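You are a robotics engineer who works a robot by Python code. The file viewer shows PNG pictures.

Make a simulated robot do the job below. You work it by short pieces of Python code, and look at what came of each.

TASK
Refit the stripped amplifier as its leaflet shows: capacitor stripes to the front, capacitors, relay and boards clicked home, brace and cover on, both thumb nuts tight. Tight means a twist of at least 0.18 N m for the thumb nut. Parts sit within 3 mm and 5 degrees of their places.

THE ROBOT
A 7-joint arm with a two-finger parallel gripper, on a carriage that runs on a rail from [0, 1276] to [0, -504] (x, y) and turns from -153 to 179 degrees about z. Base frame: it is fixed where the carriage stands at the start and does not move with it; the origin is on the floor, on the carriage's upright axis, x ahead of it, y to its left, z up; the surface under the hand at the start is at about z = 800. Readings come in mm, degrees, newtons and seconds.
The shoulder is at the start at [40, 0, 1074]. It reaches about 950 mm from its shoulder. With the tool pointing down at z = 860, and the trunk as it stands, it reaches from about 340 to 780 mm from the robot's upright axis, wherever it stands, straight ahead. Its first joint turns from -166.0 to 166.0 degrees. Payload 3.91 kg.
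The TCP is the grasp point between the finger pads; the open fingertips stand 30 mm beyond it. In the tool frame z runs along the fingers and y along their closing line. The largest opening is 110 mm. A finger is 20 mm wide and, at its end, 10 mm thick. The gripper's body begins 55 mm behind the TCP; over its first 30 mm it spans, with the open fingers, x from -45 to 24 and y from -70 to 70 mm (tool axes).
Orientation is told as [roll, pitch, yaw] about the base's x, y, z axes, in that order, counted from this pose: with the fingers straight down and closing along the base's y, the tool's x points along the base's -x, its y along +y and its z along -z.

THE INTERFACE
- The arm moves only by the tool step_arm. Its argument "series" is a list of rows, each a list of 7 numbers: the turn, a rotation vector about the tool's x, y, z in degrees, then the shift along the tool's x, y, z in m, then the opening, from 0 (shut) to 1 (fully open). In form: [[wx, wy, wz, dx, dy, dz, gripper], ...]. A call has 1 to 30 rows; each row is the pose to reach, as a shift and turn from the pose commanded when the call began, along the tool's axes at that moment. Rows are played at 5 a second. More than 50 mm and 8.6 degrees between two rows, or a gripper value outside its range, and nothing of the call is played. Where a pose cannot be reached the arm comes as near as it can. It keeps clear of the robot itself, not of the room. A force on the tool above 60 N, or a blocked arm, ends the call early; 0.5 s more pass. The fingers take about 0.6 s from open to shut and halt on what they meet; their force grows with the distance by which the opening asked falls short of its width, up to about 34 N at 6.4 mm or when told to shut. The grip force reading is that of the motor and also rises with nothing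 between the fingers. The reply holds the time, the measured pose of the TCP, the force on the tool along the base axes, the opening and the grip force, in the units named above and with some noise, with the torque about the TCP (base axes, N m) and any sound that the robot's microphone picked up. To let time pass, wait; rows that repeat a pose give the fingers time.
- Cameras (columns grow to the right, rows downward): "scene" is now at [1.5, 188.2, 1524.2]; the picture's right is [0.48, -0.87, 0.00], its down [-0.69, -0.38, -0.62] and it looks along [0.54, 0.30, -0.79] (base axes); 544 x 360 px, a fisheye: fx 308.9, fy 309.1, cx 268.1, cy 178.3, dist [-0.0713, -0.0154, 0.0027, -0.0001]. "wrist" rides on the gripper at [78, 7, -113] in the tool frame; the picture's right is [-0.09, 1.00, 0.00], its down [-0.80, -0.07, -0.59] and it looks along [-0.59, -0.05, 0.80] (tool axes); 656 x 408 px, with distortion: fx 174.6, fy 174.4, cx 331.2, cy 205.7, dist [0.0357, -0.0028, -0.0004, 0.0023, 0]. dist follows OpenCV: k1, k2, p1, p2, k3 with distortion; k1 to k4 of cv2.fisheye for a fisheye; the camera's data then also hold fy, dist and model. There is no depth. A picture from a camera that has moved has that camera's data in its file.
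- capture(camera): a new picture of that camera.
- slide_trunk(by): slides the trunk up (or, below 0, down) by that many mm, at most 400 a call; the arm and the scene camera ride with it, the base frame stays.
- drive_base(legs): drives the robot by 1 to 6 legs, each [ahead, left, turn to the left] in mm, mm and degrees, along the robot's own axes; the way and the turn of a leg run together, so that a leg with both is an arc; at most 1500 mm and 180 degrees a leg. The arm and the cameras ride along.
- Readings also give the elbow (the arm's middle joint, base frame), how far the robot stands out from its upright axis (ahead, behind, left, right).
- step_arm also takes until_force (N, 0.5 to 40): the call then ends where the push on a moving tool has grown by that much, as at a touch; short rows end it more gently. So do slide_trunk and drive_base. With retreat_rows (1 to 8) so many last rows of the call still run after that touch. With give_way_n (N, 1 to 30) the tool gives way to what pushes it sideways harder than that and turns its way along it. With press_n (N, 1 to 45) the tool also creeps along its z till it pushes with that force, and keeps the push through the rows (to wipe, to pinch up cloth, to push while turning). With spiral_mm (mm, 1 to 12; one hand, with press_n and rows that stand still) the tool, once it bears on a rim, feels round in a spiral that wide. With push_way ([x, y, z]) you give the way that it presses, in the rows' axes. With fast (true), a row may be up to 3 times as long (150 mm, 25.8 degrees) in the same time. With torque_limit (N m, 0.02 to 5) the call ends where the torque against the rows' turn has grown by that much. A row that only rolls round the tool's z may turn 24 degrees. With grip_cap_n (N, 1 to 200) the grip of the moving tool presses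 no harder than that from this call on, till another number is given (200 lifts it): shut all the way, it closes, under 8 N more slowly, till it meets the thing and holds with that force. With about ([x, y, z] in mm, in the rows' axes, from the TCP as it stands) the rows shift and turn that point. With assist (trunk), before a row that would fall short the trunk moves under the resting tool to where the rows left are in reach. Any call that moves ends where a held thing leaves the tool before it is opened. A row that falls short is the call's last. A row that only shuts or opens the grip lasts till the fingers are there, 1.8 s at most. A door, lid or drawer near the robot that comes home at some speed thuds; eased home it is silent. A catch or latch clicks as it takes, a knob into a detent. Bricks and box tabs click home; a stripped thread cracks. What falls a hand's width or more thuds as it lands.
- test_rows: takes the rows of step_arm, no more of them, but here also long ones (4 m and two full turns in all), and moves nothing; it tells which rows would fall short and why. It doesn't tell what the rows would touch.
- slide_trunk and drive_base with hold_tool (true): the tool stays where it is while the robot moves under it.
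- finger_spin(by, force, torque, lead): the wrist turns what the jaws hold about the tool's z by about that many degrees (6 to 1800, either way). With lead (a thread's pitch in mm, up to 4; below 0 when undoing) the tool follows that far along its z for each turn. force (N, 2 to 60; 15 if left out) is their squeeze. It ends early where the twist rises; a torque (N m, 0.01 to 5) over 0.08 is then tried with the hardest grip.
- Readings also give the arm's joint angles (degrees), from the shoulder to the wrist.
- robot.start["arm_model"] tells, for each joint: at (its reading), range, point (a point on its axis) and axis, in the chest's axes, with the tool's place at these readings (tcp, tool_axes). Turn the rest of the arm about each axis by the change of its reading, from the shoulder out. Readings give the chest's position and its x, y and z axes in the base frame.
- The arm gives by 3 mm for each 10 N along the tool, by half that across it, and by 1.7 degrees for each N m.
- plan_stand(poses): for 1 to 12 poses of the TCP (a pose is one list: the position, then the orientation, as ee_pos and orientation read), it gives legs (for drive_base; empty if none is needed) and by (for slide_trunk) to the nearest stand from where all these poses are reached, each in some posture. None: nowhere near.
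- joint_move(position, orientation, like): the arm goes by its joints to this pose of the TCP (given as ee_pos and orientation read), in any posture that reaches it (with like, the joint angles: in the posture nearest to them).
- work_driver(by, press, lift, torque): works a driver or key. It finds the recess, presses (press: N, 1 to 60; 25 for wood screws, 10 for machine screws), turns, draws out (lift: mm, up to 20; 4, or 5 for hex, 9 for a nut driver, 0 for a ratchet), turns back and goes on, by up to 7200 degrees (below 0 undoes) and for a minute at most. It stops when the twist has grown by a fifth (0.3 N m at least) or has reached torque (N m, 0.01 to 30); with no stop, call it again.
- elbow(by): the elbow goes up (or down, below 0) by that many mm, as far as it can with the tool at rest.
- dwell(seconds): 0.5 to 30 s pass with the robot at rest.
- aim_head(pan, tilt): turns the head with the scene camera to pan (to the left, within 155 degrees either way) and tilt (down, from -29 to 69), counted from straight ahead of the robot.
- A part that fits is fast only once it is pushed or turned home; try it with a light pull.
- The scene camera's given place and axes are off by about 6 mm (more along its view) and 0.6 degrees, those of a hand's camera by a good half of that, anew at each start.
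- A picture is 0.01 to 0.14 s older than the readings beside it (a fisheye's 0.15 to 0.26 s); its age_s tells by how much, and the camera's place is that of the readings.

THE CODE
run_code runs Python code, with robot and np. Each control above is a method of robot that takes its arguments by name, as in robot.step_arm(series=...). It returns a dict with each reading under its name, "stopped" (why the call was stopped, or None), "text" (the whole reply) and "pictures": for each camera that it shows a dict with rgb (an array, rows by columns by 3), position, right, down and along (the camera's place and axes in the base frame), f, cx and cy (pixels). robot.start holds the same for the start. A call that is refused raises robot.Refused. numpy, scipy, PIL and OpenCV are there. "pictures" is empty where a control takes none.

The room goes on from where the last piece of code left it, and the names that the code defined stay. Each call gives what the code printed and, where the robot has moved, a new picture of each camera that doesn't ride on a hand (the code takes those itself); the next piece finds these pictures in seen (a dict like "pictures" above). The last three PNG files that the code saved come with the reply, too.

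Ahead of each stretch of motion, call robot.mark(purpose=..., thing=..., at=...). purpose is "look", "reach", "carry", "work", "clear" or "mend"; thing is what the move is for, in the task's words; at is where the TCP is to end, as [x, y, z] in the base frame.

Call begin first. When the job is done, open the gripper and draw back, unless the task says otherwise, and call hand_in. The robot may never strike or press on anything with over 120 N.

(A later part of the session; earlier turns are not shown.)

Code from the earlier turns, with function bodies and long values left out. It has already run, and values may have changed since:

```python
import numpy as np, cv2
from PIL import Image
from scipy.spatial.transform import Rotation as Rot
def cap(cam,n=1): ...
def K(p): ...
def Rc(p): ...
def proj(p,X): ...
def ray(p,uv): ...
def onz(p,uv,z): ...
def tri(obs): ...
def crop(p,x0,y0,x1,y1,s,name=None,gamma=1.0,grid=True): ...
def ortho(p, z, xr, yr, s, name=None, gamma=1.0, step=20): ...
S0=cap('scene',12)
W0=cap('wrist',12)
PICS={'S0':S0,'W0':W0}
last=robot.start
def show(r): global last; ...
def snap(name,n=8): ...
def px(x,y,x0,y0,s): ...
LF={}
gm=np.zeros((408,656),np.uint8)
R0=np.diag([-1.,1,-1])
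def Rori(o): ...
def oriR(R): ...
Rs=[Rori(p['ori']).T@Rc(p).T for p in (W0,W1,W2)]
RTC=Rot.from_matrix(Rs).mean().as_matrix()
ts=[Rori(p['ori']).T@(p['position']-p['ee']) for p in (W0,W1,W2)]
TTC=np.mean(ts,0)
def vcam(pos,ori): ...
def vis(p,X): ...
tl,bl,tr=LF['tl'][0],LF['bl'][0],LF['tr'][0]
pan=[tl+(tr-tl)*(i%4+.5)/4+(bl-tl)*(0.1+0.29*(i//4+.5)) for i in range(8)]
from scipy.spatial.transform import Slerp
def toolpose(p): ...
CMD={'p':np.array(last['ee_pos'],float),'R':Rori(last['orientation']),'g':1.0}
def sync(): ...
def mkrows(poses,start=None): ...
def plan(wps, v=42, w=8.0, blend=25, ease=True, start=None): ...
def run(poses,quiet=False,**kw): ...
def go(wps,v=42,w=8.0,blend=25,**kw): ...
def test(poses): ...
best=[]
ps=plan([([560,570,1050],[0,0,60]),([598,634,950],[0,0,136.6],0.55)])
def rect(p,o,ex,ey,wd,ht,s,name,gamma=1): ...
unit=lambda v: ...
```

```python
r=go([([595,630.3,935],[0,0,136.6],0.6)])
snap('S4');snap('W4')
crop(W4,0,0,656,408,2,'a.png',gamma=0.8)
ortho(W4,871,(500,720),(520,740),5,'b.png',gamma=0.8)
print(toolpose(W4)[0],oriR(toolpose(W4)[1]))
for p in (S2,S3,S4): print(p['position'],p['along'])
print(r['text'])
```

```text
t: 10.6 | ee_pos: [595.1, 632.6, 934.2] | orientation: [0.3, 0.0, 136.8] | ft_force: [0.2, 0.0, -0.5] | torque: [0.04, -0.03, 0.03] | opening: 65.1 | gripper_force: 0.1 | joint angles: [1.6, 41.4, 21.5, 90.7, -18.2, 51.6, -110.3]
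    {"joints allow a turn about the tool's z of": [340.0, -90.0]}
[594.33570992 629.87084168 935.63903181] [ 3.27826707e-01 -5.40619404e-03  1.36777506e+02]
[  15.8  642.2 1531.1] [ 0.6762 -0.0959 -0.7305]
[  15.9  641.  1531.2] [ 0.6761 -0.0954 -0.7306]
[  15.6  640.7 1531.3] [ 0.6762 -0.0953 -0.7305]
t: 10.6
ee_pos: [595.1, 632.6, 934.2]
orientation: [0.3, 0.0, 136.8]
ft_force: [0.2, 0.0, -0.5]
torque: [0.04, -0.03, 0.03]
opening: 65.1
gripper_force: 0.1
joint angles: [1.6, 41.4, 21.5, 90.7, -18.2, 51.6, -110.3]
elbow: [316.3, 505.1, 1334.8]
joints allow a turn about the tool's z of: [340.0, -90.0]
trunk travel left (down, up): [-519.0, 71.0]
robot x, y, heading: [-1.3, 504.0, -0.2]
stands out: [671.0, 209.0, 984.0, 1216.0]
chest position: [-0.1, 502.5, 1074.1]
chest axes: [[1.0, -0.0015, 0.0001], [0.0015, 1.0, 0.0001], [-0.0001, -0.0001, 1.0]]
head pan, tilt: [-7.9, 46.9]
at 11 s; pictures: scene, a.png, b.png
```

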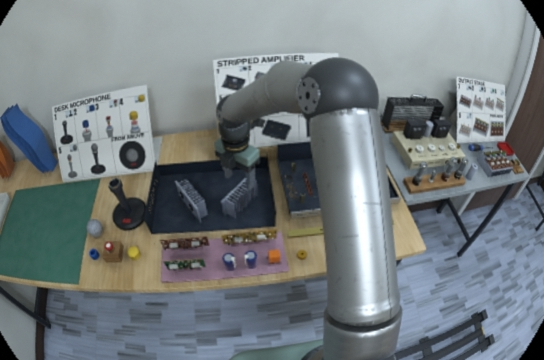

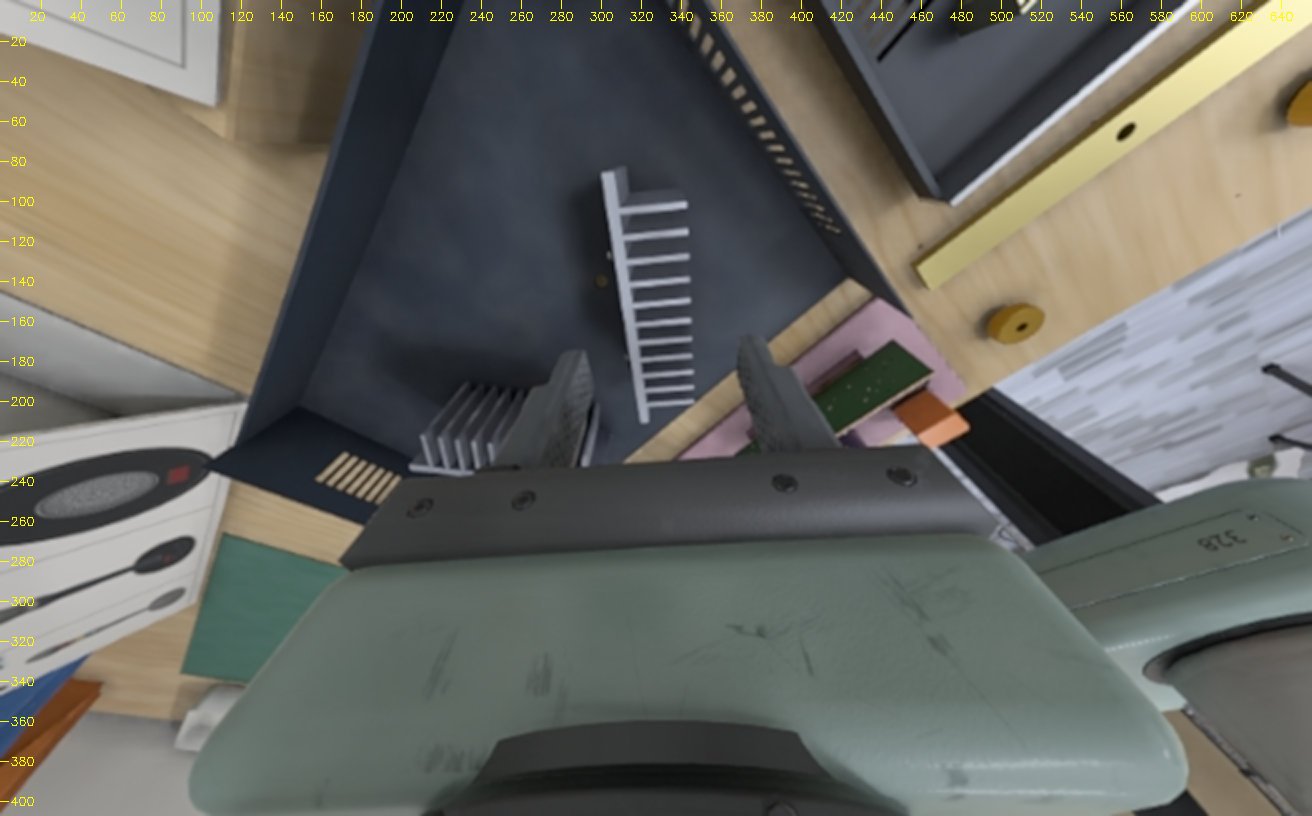

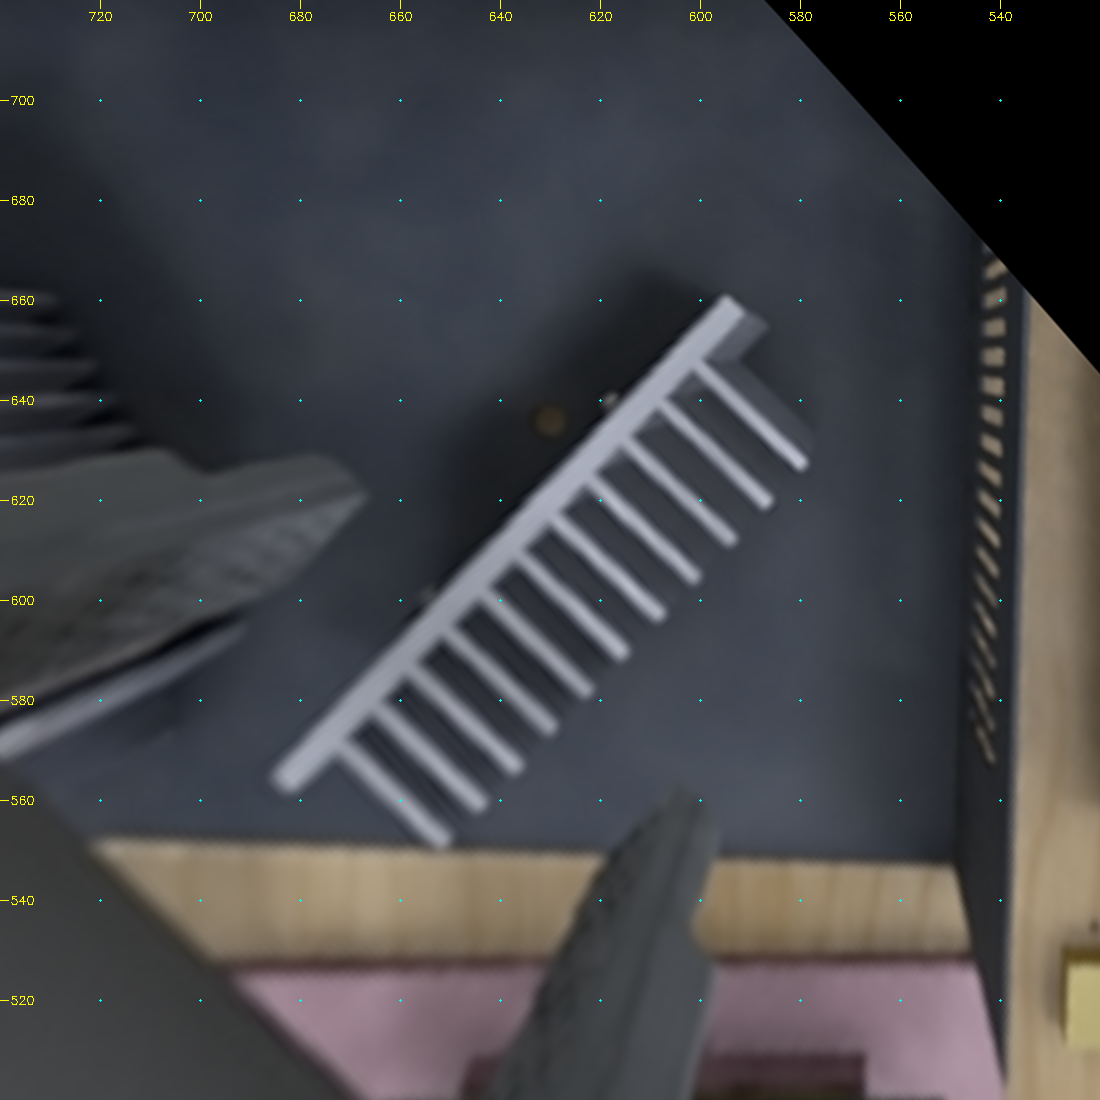

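```python
from scipy.optimize import least_squares
TTC=np.array([78,7,-113.])
HE=np.zeros(6)  # camera-frame correction: rotvec (deg), shift (mm)
DV={}
def cal(p,he=None,dv=None):
    he=HE if he is None else he
    q=dict(p)
    if p['model']=='fisheye': return q
    U,_,Vt=np.linalg.svd(Rc(p).T); C=U@Vt
    pos=p['position']+C@he[3:6]; C=C@Rot.from_rotvec(he[:3],degrees=True).as_matrix()
    dv=DV.get(p.get('name')) if dv is None else dv
    if dv is not None: C=Rot.from_rotvec(dv[:3],degrees=True).as_matrix()@C; pos=pos+dv[3:]
    if len(he)>6:
        q['f']=p['f']*(1+he[6]/100); q['fy']=p['fy']*(1+he[6]/100); q['cx']=p['cx']+he[7]; q['cy']=p['cy']+he[8]
        q['dist']=p['dist']+np.array([he[9]/100,0,0,0,0])
    q['position']=pos; q['right'],q['down'],q['along']=C.T
    return q
W0['name']='W0';W0['open']=110.4
def patch(p,X,h,s=4,yaw=0,hy=None):
    hy=h if hy is None else hy
    a=np.arange(-int(h*s),int(h*s)+1)/s; b=np.arange(-int(hy*s),int(hy*s)+1)/s
    B,A=np.meshgrid(-b,-a); c,sn=np.cos(np.radians(yaw)),np.sin(np.radians(yaw))
    P=np.c_[X[0]+(c*A-sn*B).ravel(),X[1]+(sn*A+c*B).ravel(),np.full(A.size,X[2])]
    uv=proj(p,P).astype(np.float32)
    uv[(P-p['position'])@p['along']<1]=-10
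    return cv2.remap(p['img'],uv[:,0].reshape(A.shape),uv[:,1].reshape(A.shape),cv2.INTER_CUBIC)
def montage(F,names,views,fn,h=16,s=4,gamma=0.7):
    rows=[]
    for v in views:
        p=cal(PICS[v]); row=[]
        for n in names:
            c=(np.clip(patch(p,F[n],h,s)/255,0,1)**gamma*255).astype(np.uint8).copy(); m=c.shape[0]//2
            cv2.drawMarker(c,(m,m),(255,0,0),cv2.MARKER_CROSS,7,1); cv2.putText(c,f'{v} {n}',(2,11),0,0.38,(255,255,0),1); c[0]=255;c[:,0]=255
            row.append(c)
        rows.append(np.hstack(row))
    Image.fromarray(np.vstack(rows)).save(fn)
F={'n1':[409,351,814],'n2':[393,488,814],'bh1':[465,416,806],'bh2':[461,280,806],'sp1':[451,449.5,800],'sp2':[376,378,800],'sp3':[484,503,800],
 'be1':[457,513,806],'be2':[479,513,806],'m1':[575,365,808],'m2':[575,315,808],'kr':[657,421,814],'kg':[654,214,814],'ky':[551,343,814],
 'g1':[578,450,842],'g2':[703,452,842],'g3':[578,180,842],'g4':[705,181,842],'hA1':[652,596,871],'hA2':[560,682,871],'cv':[504,543,802],'mat':[479,531,802],'fp':[522,497,826],'c1':[385,626,852],'c2':[385,682,852],'rl':[386,567,840],'tc':[339,103,800]}
F={k:np.array(v,float) for k,v in F.items()}
N=list(F); V=['W0','W1','W2','W3','W4']
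montage(F,N[:9],V,'a.png',h=20);montage(F,N[9:18],V,'b.png',h=20);montage(F,N[18:],V,'c.png',h=20)
```

```text
at 11 s; pictures: a.png, b.png, c.png
```

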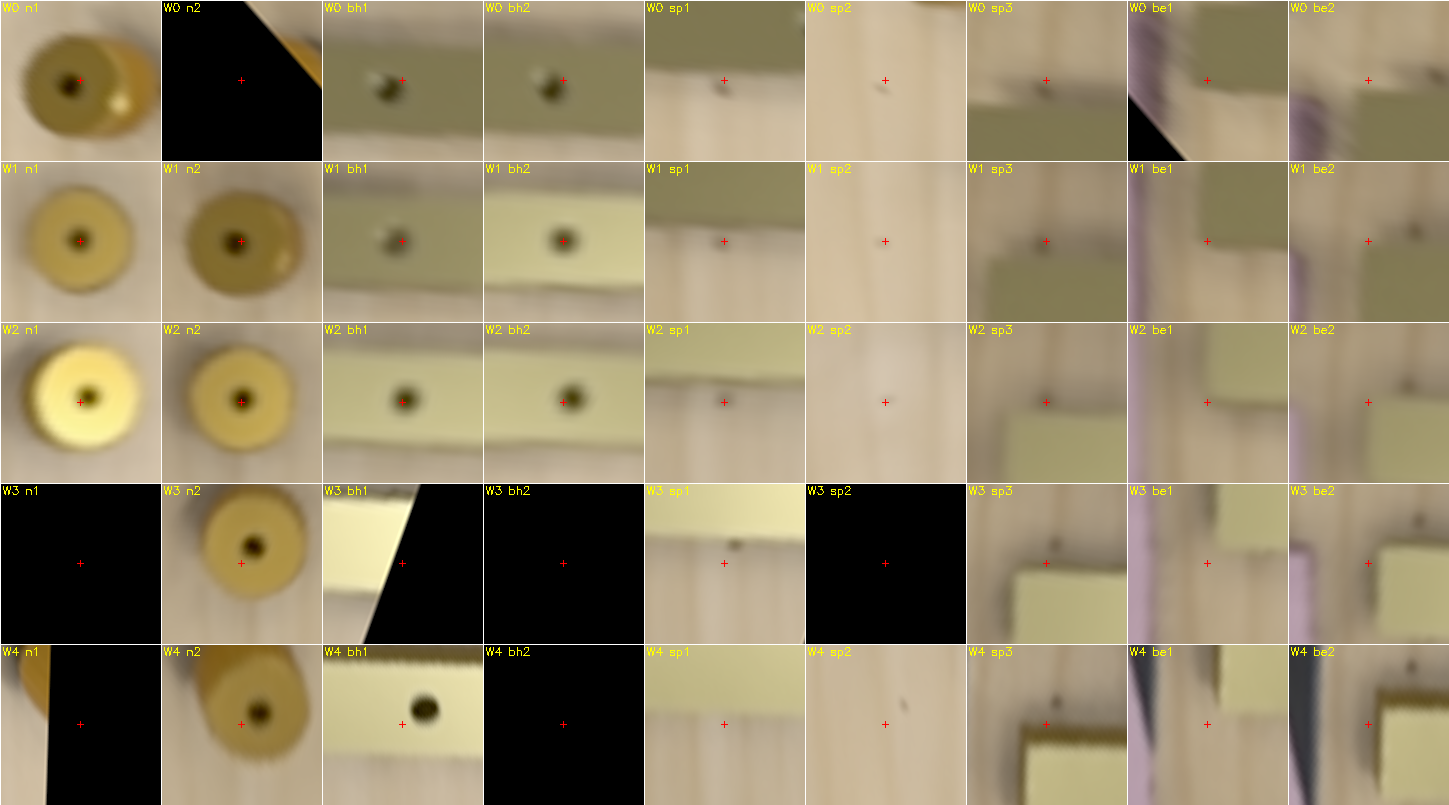

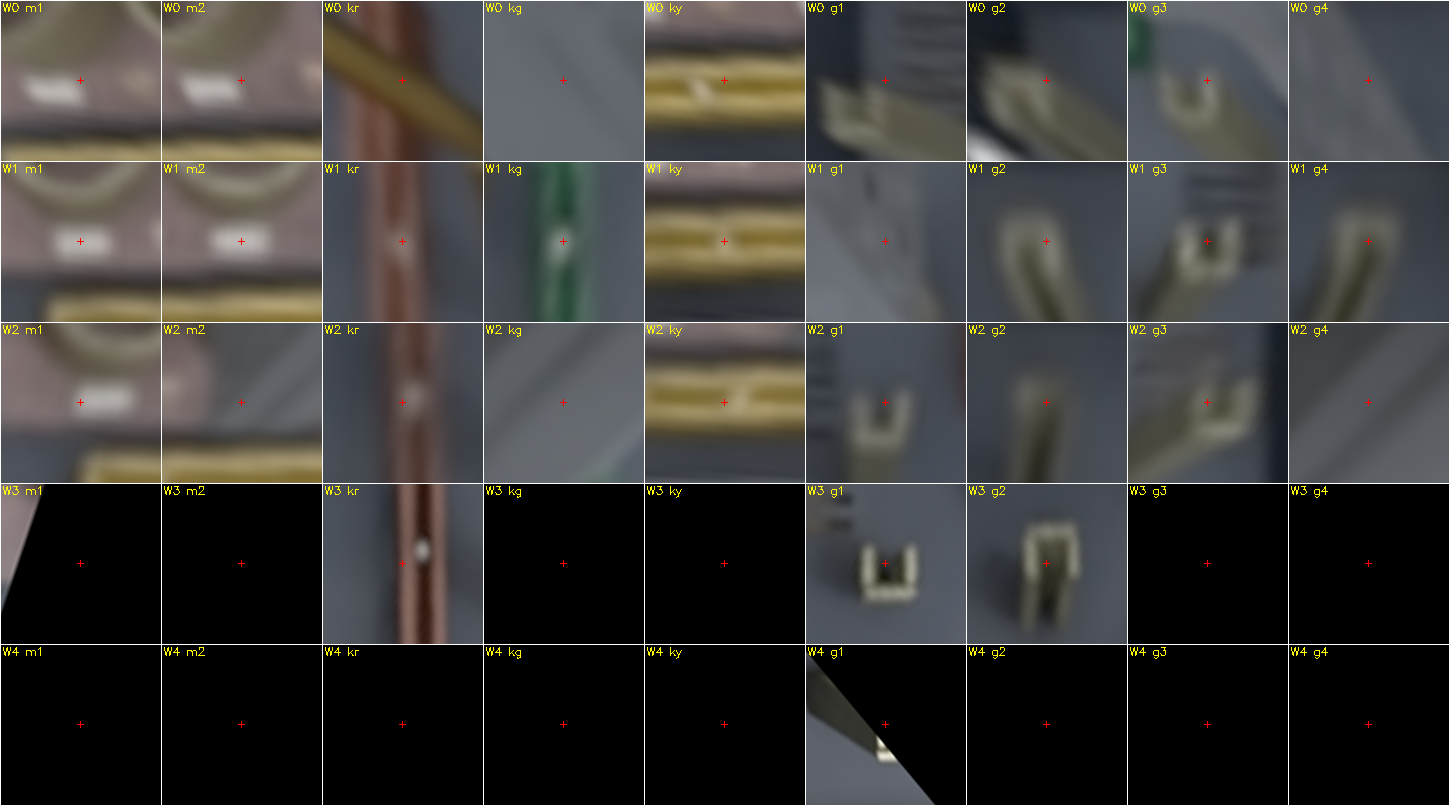

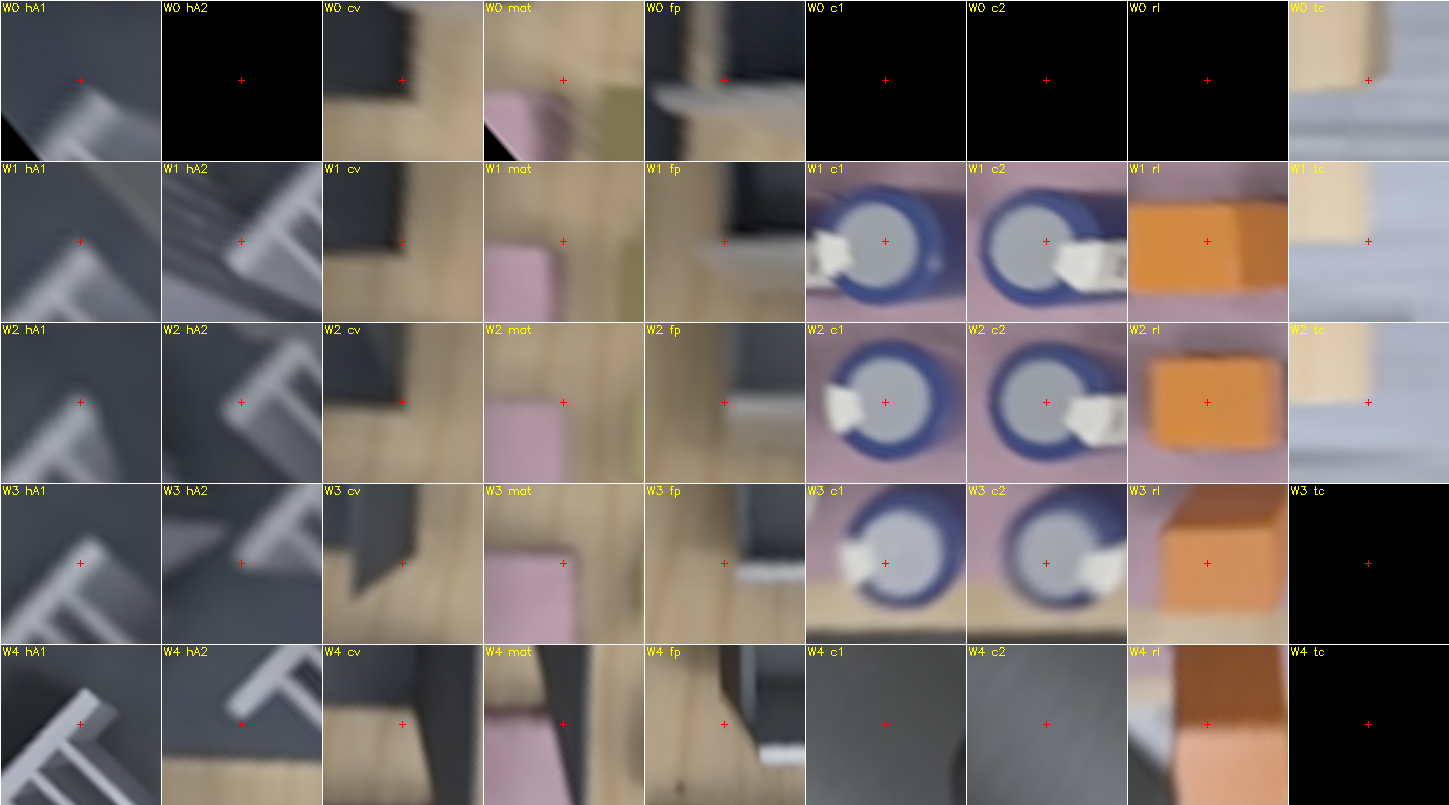

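```python
OBS={}
def addm(F,names,views,pts,h=20,s=4,rename=None):
    T=2*int(h*s)+1
    for (x,y) in pts:
        i,j=int(x//T),int(y//T); n,v=names[i],views[j]
        X=F[n]+np.array([-(y-j*T-T//2)/s,-(x-i*T-T//2)/s,0])
        OBS[(n,v)]=proj(cal(PICS[v]),X)[0]
addm(F,N[:9],V,[(69.5,86),(79.5,239.5),(88,397),(235.5,243),(242.5,399),(253.5,546),(259.5,713),(387,88),(395,241),(405,399.5),(424.5,709),(551,88),(563.5,240),(571.5,398.5),
 (722.5,89),(721.5,243),(725.5,400),(734.5,545),(882,89),(882.5,243),(903.5,705),(1044,91),(1043,245),(1045,399),(1055,544.5),(1056,701.5),(1194,88),(1200,245),(1207,401),(1216,548),(1220,710)])
addm(F,N[9:18],V,[(54,91),(82,243),(104,399),(211.5,90),(241,241),(401.5,245),(413.5,399),(422,550),(701,91),(723.5,243),(738.5,400),(851,126),(878,440),(888.5,593),(1190,119),(1207,269),(1220,430)])
addm(F,N[18:],V,[(103,97),(89,249),(87,403),(96,545),(93,695),(234,265),(230,416),(240,563),(234,712),(414,100),(404,254),(404,408),(416,552),(876,245.5),(887.5,400.5),(899.5,553),(1032,247),(1045,401),(1058,552),(1372,88),(1369,241),(1370,401),(736,571),(759,754)])
def BA(sig_v=(0.05,0.4),intr=False,verbose=True,sig=0.25,extra=None):
    global HE,DV
    names=sorted({n for n,v in OBS}); views=sorted({v for n,v in OBS}); nh=10 if intr else 6
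    byv={v:([names.index(n) for n,w in OBS if w==v],np.array([OBS[k] for k in OBS if k[1]==v])) for v in views}
    def un(x): return x[:nh],x[nh:nh+6*len(views)].reshape(-1,6),x[nh+6*len(views):].reshape(-1,3)
    def res(x,raw=False):
        he,dv,P=un(x); out=[]
        for j,v in enumerate(views):
            out.append((proj(cal(PICS[v],he,dv[j]),P[byv[v][0]])-byv[v][1]).ravel()/sig)
        if raw: return out
        out.append(he/np.array([.4]*3+[3]*3+[.5,1.5,1.5,.4])[:nh]); out.append((dv/np.array([sig_v[0]]*3+[sig_v[1]]*3)).ravel())
        if extra: out.append(extra(he,dict(zip(names,P))))
        return np.concatenate(out)
    x0=np.r_[np.zeros(nh+6*len(views)),np.array([F[n] for n in names]).ravel()]
    so=least_squares(res,x0,loss='soft_l1',f_scale=2); he,dv,P=un(so.x)
    sd=np.sqrt(np.diag(np.linalg.pinv(so.jac.T@so.jac)))
    np.set_printoptions(precision=2,suppress=True,linewidth=150)
    print('cost',so.cost,'he',he,'sd',sd[:nh])
    if verbose:
        for v,d,o in zip(views,dv,res(so.x,True)): print(v,d,'rms px',round(float(np.sqrt(np.mean(o**2))*sig),2))
        for n,X,e in zip(names,P,un(sd)[2]): print(n,X,e)
    return he,dict(zip(views,dv)),dict(zip(names,P))
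he,dv,P=BA()
BA(intr=True,verbose=False);BA(sig_v=(0.005,0.04),verbose=False);BA(sig_v=(0.005,0.04),intr=True,verbose=False)
crop(W4,260,155,410,245,10,'a.png',gamma=0.7)
crop(W3,235,150,425,245,8,'b.png',gamma=0.7)
```

```text
cost 20.744909106650827 he [-0.12 -0.11  0.37  0.82  2.05  1.48] sd [0.12 0.08 0.08 0.55 1.99 2.59]
W0 [ 0.02  0.    0.02 -0.01  0.14  0.09] rms px 0.11
W1 [-0.01 -0.02 -0.06  0.08 -0.02 -0.06] rms px 0.1
W2 [-0.01 -0.02  0.06  0.17 -0.04  0.07] rms px 0.1
W3 [-0.02  0.05  0.01 -0.21 -0.4   0.59] rms px 0.15
W4 [ 0.03 -0.03 -0.04 -0.03  0.3  -0.84] rms px 0.09
be1 [460.7  513.94 809.96] [0.41 0.38 3.29]
bh1 [468.4 417.  810.9] [0.44 0.44 3.27]
bh2 [463.55 281.4  810.8 ] [0.53 0.6  3.27]
c1 [389.73 624.44 858.02] [0.44 0.57 3.34]
c2 [389.88 680.42 858.4 ] [0.48 0.78 3.39]
cv [506.2  543.03 802.36] [0.45 0.49 3.32]
fp [520.18 496.56 840.45] [0.48 0.44 3.32]
g1 [569.33 452.42 848.19] [0.47 0.49 3.28]
g3 [570.27 182.18 847.75] [0.69 0.7  3.29]
hA1 [656.58 594.31 870.96] [0.57 0.52 3.33]
hA2 [561.18 685.67 870.74] [0.53 0.62 3.3 ]
kr [657.26 419.21 819.59] [0.82 0.6  3.53]
ky [550.9  342.98 822.22] [0.55 0.61 3.29]
m1 [573.57 363.14 818.62] [0.57 0.62 3.3 ]
m2 [573.48 315.05 818.66] [0.71 0.79 3.37]
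n1 [412.93 351.94 818.48] [0.45 0.54 3.26]
n2 [397.48 488.81 818.49] [0.44 0.38 3.29]
sp1 [454.77 450.5  801.97] [0.43 0.43 3.28]
sp2 [379.62 379.3  802.53] [0.46 0.48 3.27]
sp3 [487.83 504.09 802.05] [0.42 0.38 3.29]
tc [340.99 104.31 799.37] [0.71 0.71 3.29]
cost 19.087674330423116 he [-0.04 -0.09  0.37  0.62  2.77  1.96 -0.48 -0.14 -0.3   0.03] sd [0.14 0.08 0.08 0.83 2.15 2.72 0.32 0.4  0.54 0.08]
cost 61.50389483647224 he [0.13 0.06 0.41 0.3  3.73 2.32] sd [0.09 0.04 0.03 0.24 2.12 2.81]
cost 44.243357662733196 he [ 0.22  0.06  0.41 -1.59  4.37  2.56 -1.16 -1.14 -1.5  -0.  ] sd [0.09 0.04 0.03 0.61 2.24 2.93 0.28 0.33 0.41 0.06]
at 11 s; pictures: a.png, b.png
```

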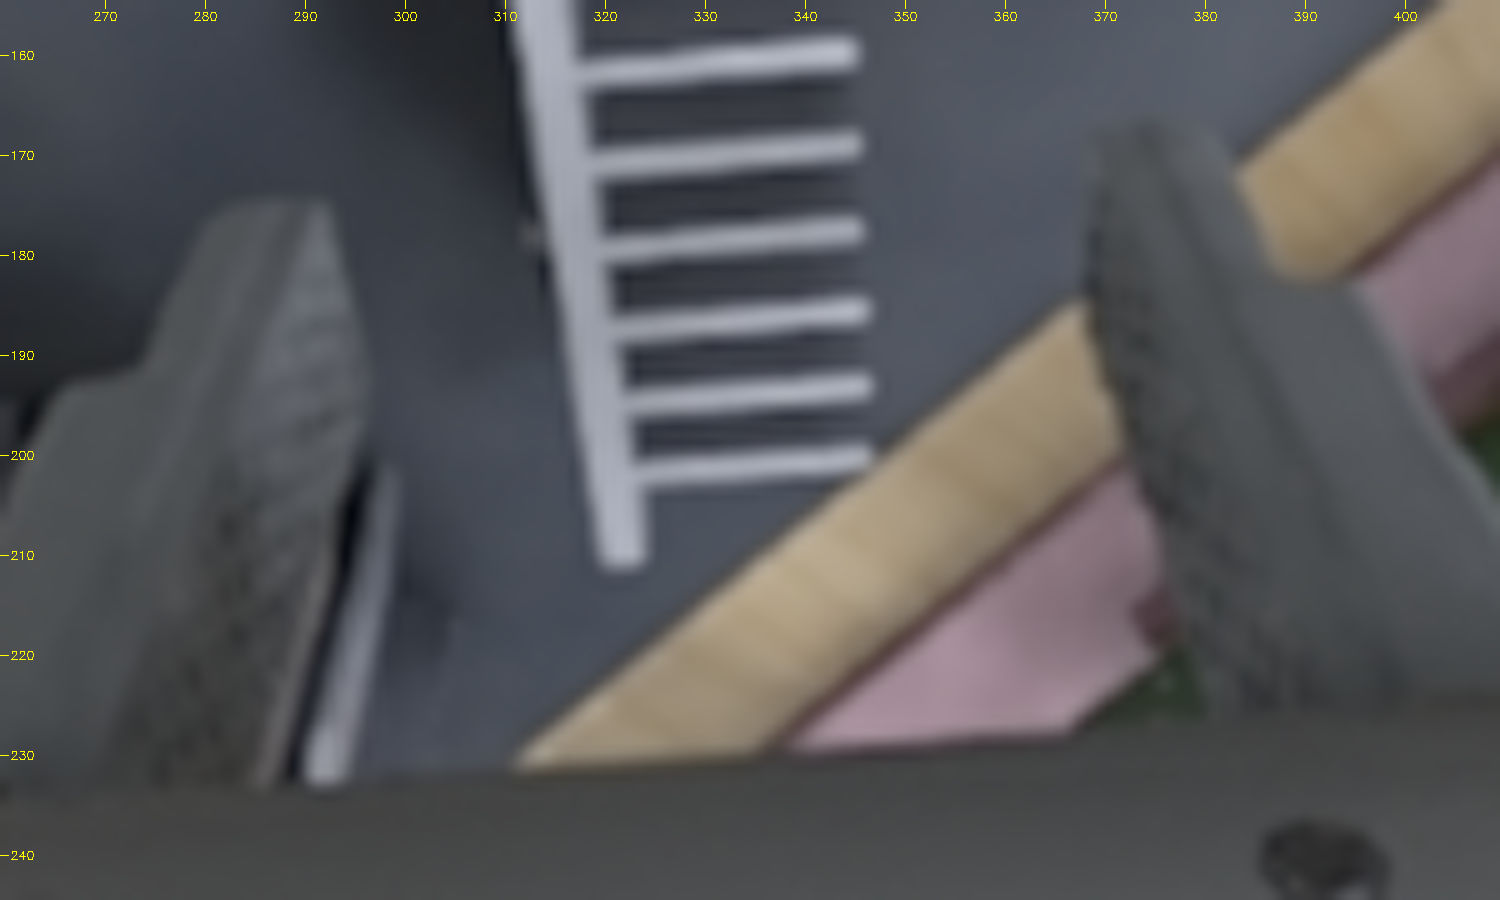

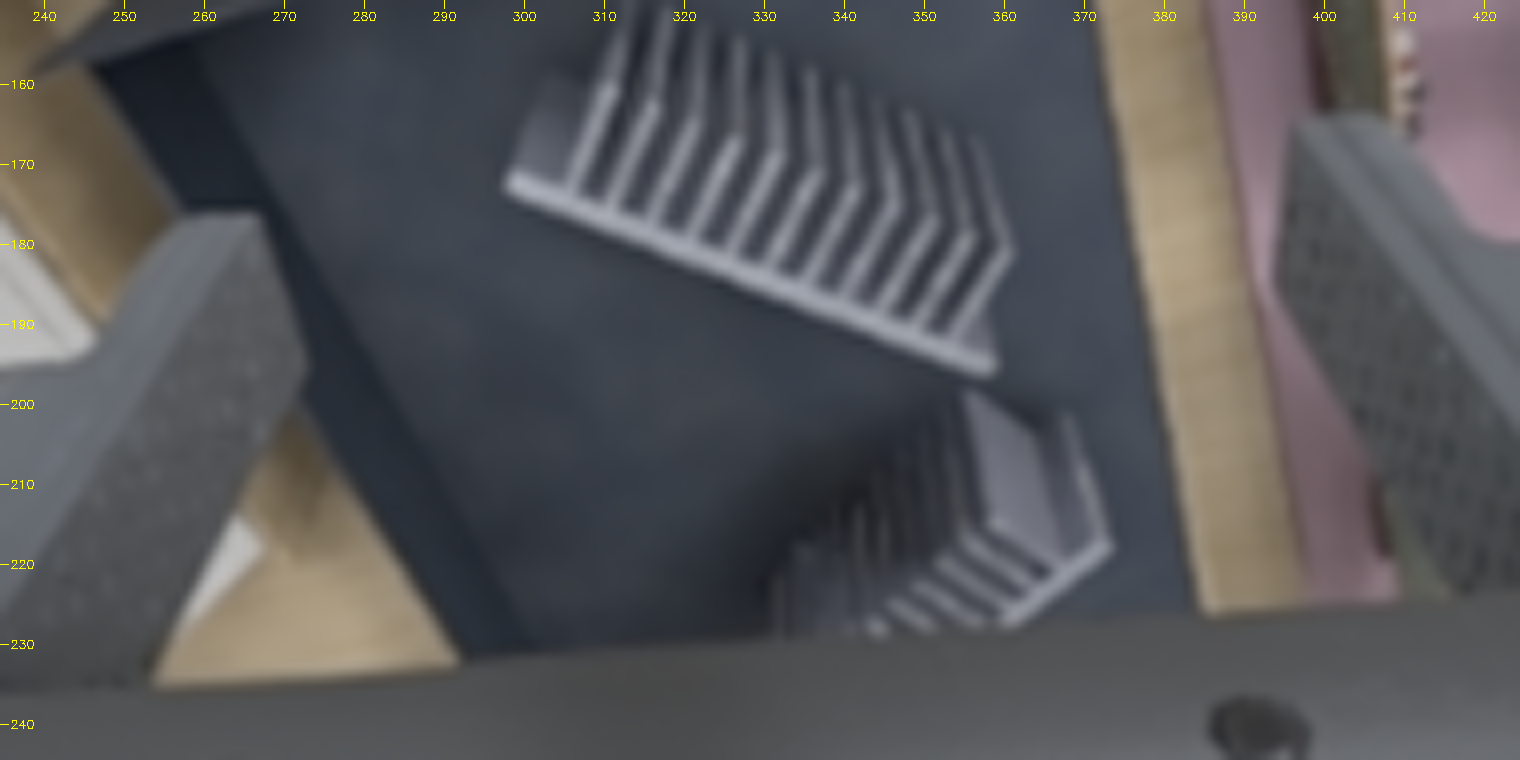

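```python
HE=he;DV=dv;F.update(P)
def tcam(p=None,he=None):
    # calibrated camera expressed in the tool frame
    q={k:W0[k] for k in('f','fy','cx','cy','dist','model')}
    q['right'],q['down'],q['along']=RTC.T; q['position']=TTC.copy()
    if p is not None: q['img']=p['img']
    return cal(q,he)
def onplane(p,uv,o,n):
    d=ray(p,uv); n=np.array(n,float); t=((np.array(o)-p['position'])@n)/(d@n); return p['position']+d*t[:,None]
for h in (np.zeros(6),HE):
    tc=tcam(he=h)
    print(tc['position'])
    print(onz(tc,[(266.7,176),(272.8,195.8),(396,164.5),(393.3,185.5),(292,174.3),(296.3,194.5),(369,166.8),(368,185.5)],30))
def view(p,X,h,s,name=None,yaw=0,hy=None,gamma=0.7,step=10,lines=(),label=''):
    hy=h if hy is None else hy
    c=(np.clip(patch(p,X,h,s,yaw,hy)/255,0,1)**gamma*255).astype(np.uint8).copy()
    H,Wd=c.shape[:2]
    for a in range(-(int(h)//step)*step,int(h)+1,step):
        v=int(round(H//2-a*s)); cv2.putText(c,str(a),(2,v+4),0,0.35,(255,255,0),1)
        for b in range(-(int(hy)//step)*step,int(hy)+1,step):
            u=int(round(Wd//2-b*s)); cv2.circle(c,(u,v),1,(0,255,255),-1)
            if a==0: cv2.putText(c,str(b),(u-8,H-4),0,0.35,(255,255,0),1)
    cv2.drawMarker(c,(Wd//2,H//2),(255,0,0),cv2.MARKER_CROSS,9,1)
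    for L in lines:
        pts=np.array([[(Wd//2-b*s)*16,(H//2-a*s)*16] for a,b in L]).round().astype(np.int32)
        cv2.polylines(c,[pts],True,(255,0,0),1,cv2.LINE_AA,4)
    cv2.putText(c,p.get('name','')+' '+label,(30,12),0,0.45,(255,255,0),1); c[0]=255;c[:,0]=255
    if name: Image.fromarray(c).save(name)
    return c
def box(a0,a1,b0,b1): return [(a0,b0),(a1,b0),(a1,b1),(a0,b1)]
def circ(r,a=0,b=0): return [(a+r*np.cos(t),b+r*np.sin(t)) for t in np.linspace(0,2*np.pi,48,endpoint=False)]
def save(name,*rows):
    rows=[np.hstack(r) for r in rows]; Wd=max(r.shape[1] for r in rows)
    Image.fromarray(np.vstack([np.pad(r,((0,0),(0,Wd-r.shape[1]),(0,0))) for r in rows])).save(name)
hA=(F['hA1']+F['hA2'])/2; d=F['hA2']-F['hA1']; yA=np.degrees(np.arctan2(d[1],d[0])); print(hA,yA,np.linalg.norm(d))
save('a.png',[view(cal(W4),hA,75,7,yaw=yA,hy=40,lines=[box(-66,66,-2.5,2.5)])]+[view(cal(p),[637,452.4,848],75,7,hy=16,lines=[box(-66,66,-2.5,2.5)]) for p in (W3,W2,W1,W0)])
```

```text
[  78.    7. -113.]
[[ 11.02 -57.33  30.  ]
 [-10.31 -57.99  30.  ]
 [ 11.85  57.08  30.  ]
 [ -8.95  57.4   30.  ]
 [ 10.76 -34.27  30.  ]
 [-10.79 -34.88  30.  ]
 [ 11.89  34.17  30.  ]
 [ -6.82  34.05  30.  ]]
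[  75.41    7.6  -113.02]
[[  8.51 -56.88  30.  ]
 [-12.85 -57.7   30.  ]
 [  8.5   57.64  30.  ]
 [-12.37  57.85  30.  ]
 [  8.08 -33.83  30.  ]
 [-13.51 -34.6   30.  ]
 [  8.7   34.68  30.  ]
 [-10.06  34.45  30.  ]]
[608.88 639.99 870.85] 136.24012419189643 132.08634929036495
at 11 s; pictures: a.png
```

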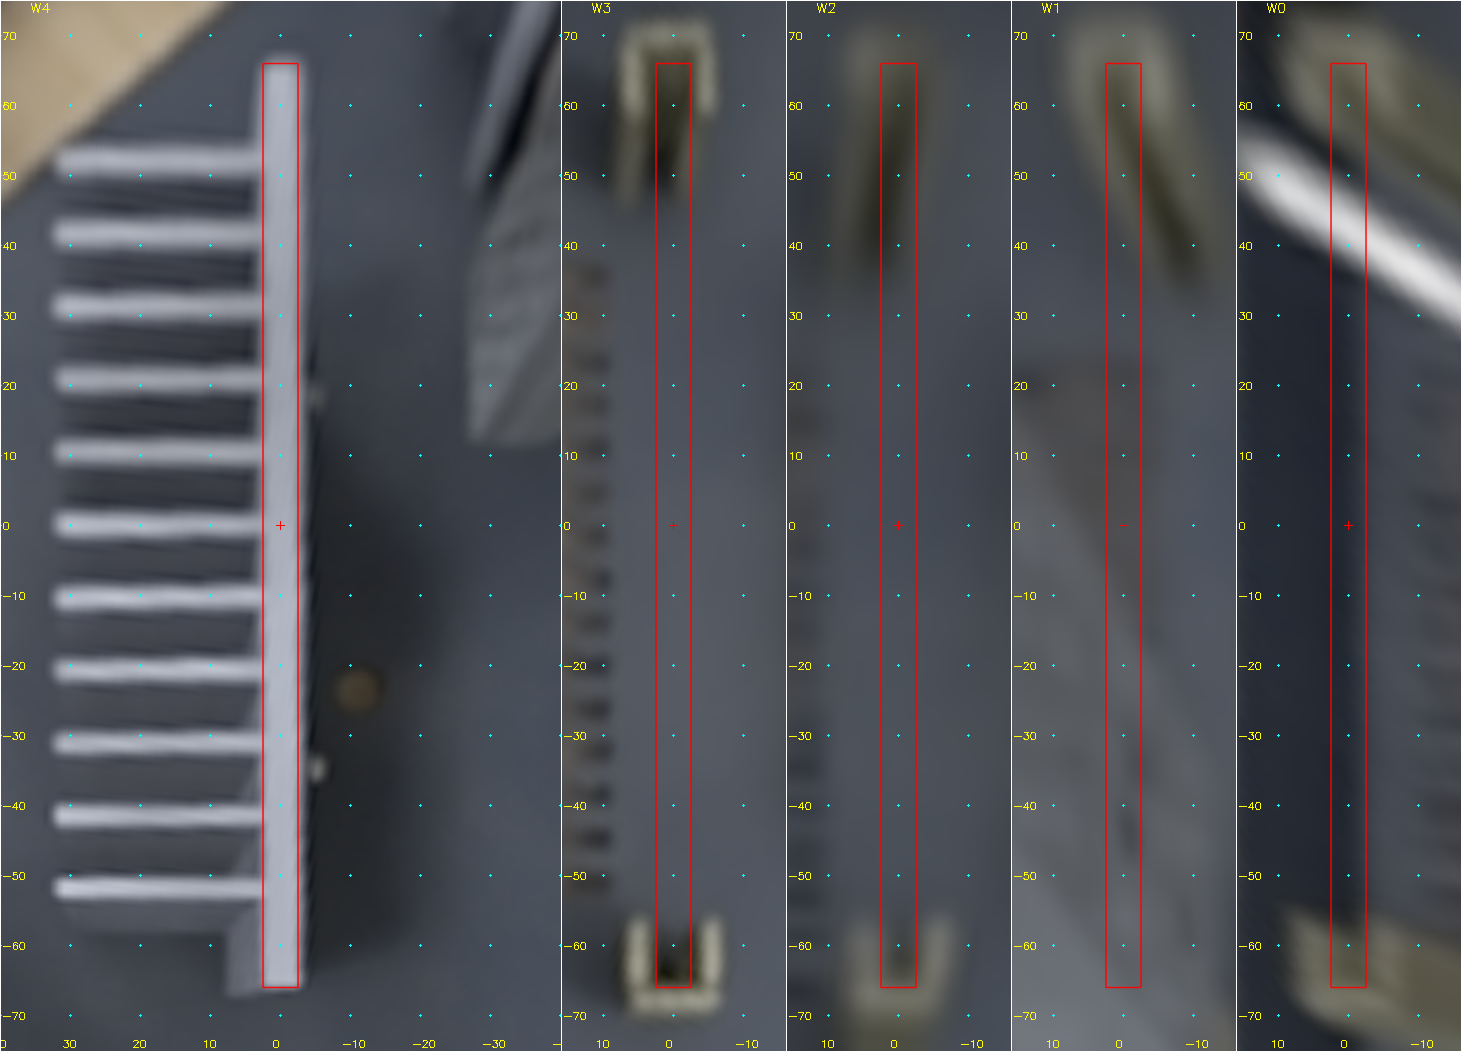

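```python
EX=lambda he,P: np.array([(P[k][2]-800)/1.0 for k in('sp1','sp2','sp3')])
HE,DV,P=BA(verbose=False,extra=EX);F.update(P); print(tcam()['position'])
def Rz(a): return Rot.from_euler('z',a,degrees=True).as_matrix()
def meas(p):
    # tool pose from the readings and the hand camera's stated place
    t,R=toolpose(p); return (t+p['ee'])/2, Rot.from_matrix([R,Rori(p['ori'])]).mean().as_matrix()
HIST=[]
def upd(p,k=0.5):
    t,R=meas(p); e=Rot.from_matrix(R@CMD['R'].T).as_rotvec()
    HIST.append((p['name'],CMD['p'].copy(),CMD['R'].copy()))
    print('cmd',CMD['p'],'ee-cmd',p['ee']-CMD['p'],'cam-cmd',toolpose(p)[0]-CMD['p'],'rot',np.degrees(e))
    CMD['p']=CMD['p']+k*(t-CMD['p']); CMD['R']=Rot.from_rotvec(k*e).as_matrix()@CMD['R']
upd(W4)
hA=(F['hA1']+F['hA2'])/2; print(hA)
g=hA+Rz(yA)@[0,14.5,0]; g[2]=866
robot.mark(purpose='reach',thing='heat sink',at=g.tolist())
ps=plan([(g+[0,0,40],[0,0,yA],0.52),(g,None,0.5)],v=25)
ps+=[(ps[-1][0],ps[-1][1],0.0)]
r=run(ps)
snap('W5');upd(W5,0)
crop(W5,0,0,656,408,2,'a.png',gamma=0.8)
view(tcam(W5),[0,0,-3],75,7,'b.png',hy=40,yaw=180)
```

```text
cost 21.038811083989934 he [-0.12 -0.12  0.37  0.81  0.82  3.09] sd [0.12 0.08 0.08 0.55 0.78 0.92]
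[  75.44    7.59 -111.01]
cmd [595.  630.3 935. ] ee-cmd [ 0.1  2.3 -0.8] cam-cmd [ 0.    0.55 -0.13] rot [-0.23  0.22  0.19]
[608.9  640.01 868.76]
t: 12.3 | ee_pos: [599.2, 628.5, 867.2] | orientation: [-0.3, 0.0, 136.2] | ft_force: [0.2, -0.6, 0.5] | torque: [-0.13, -0.04, -0.05] | opening: 34.2 | gripper_force: 34.2 | joint angles: [0.7, 47.9, 19.6, 91.1, -20.5, 44.4, -108.7]
    {"joints allow a turn about the tool's z of": [340.0, -90.0]}
cmd [598.87 629.54 866.  ] ee-cmd [ 0.33 -1.04  1.2 ] cam-cmd [ 1.45 -1.32 -1.17] rot [ 0.25 -0.19 -0.05]
at 12 s; pictures: scene, a.png, b.png
```

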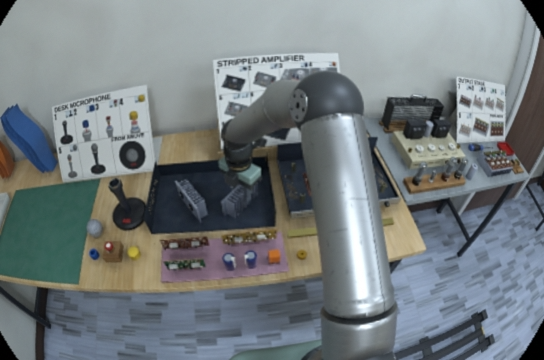

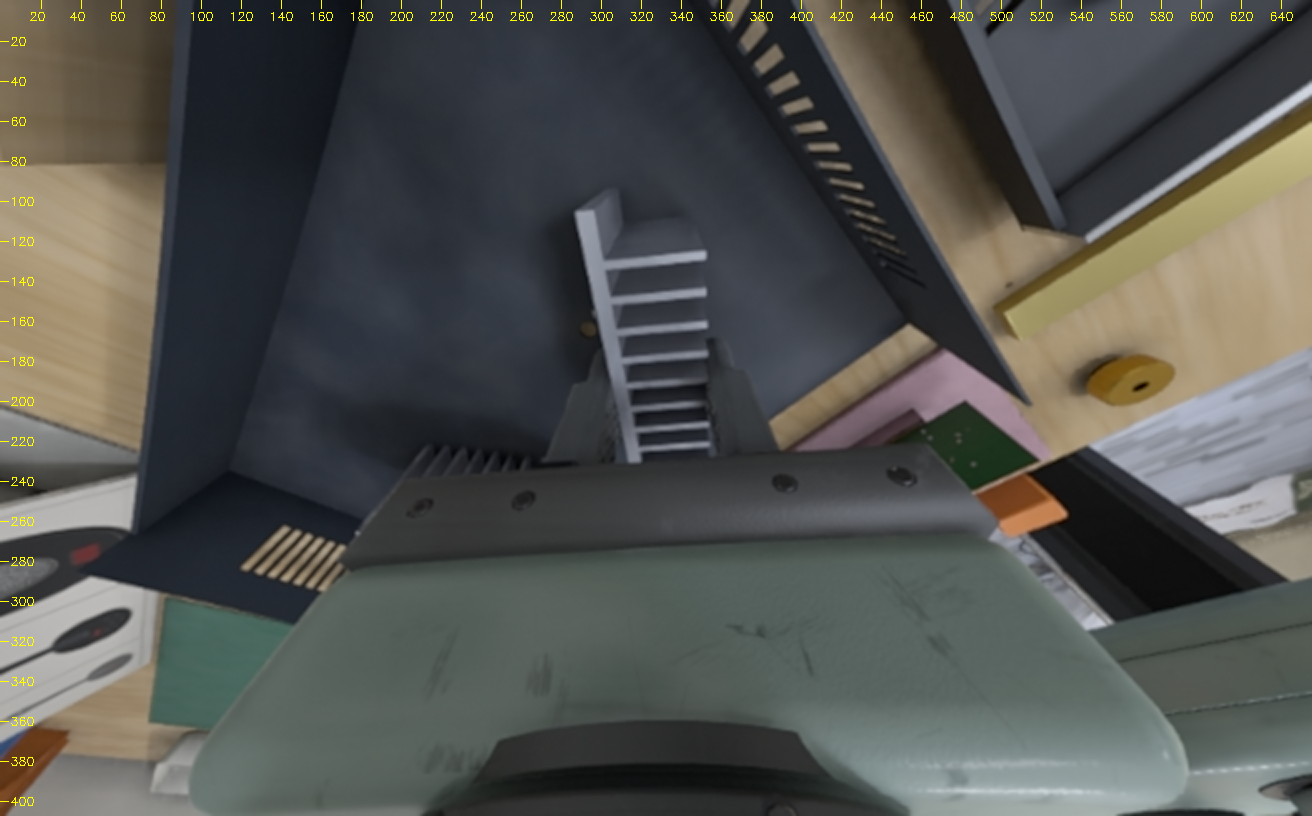

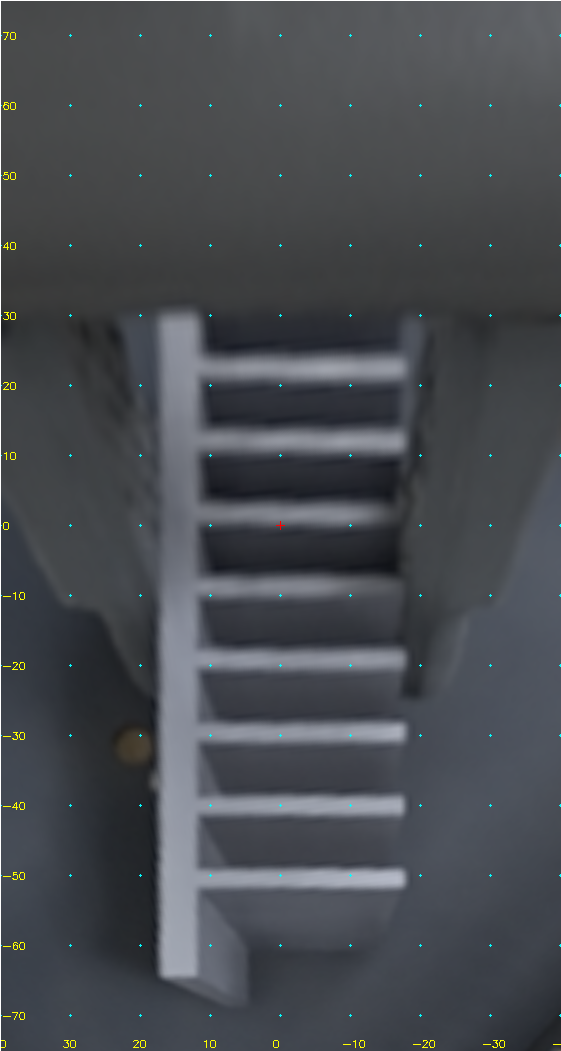

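```python
t=np.array([636.2,467.3,915])
robot.mark(purpose='carry',thing='heat sink',at=[636.2,467.3,874])
r=go([([599,629.5,890],[0,0,133]),([602,622,978],[0,0,97]),([636.2,467.3,978],[0,0,18]),(t,[0,0,0.2])],blend=[10,35,35])
snap('W6');upd(W6,0.5)
crop(W6,160,30,500,240,4,'a.png',gamma=0.7)
view(tcam(W6),[0,0,-3],75,7,'b.png',hy=40,yaw=180)
view(cal(W6),[572,452.6,846],30,14,'c.png',step=5)
```

```text
t: 14.2 | ee_pos: [605.5, 598.0, 976.5] | orientation: [-0.2, -0.2, 84.9] | ft_force: [0.1, -0.3, -0.3] | torque: [-0.01, 0.0, 0.01] | opening: 0.0 | gripper_force: 26.1 | joint angles: [-2.2, 37.0, 10.5, 88.3, -7.5, 55.2, -69.9]
    {'stopped': 'stopped in row 8: the held thing left the tool; the commanded pose is now the measured one', "joints allow a turn about the tool's z of": [290.0, -140.0], 'stopped in row 8': 'the held thing left the tool; the commanded pose is now the measured one'}
STOPPED stopped in row 8: the held thing left the tool; the commanded pose is now the measured one
cmd [605.5 598.  976.5] ee-cmd [0. 0. 0.] cam-cmd [ 0.58 -2.95 -0.2 ] rot [ 0.01  0.07 -0.05]
at 14 s; pictures: scene, a.png, b.png, c.png
```

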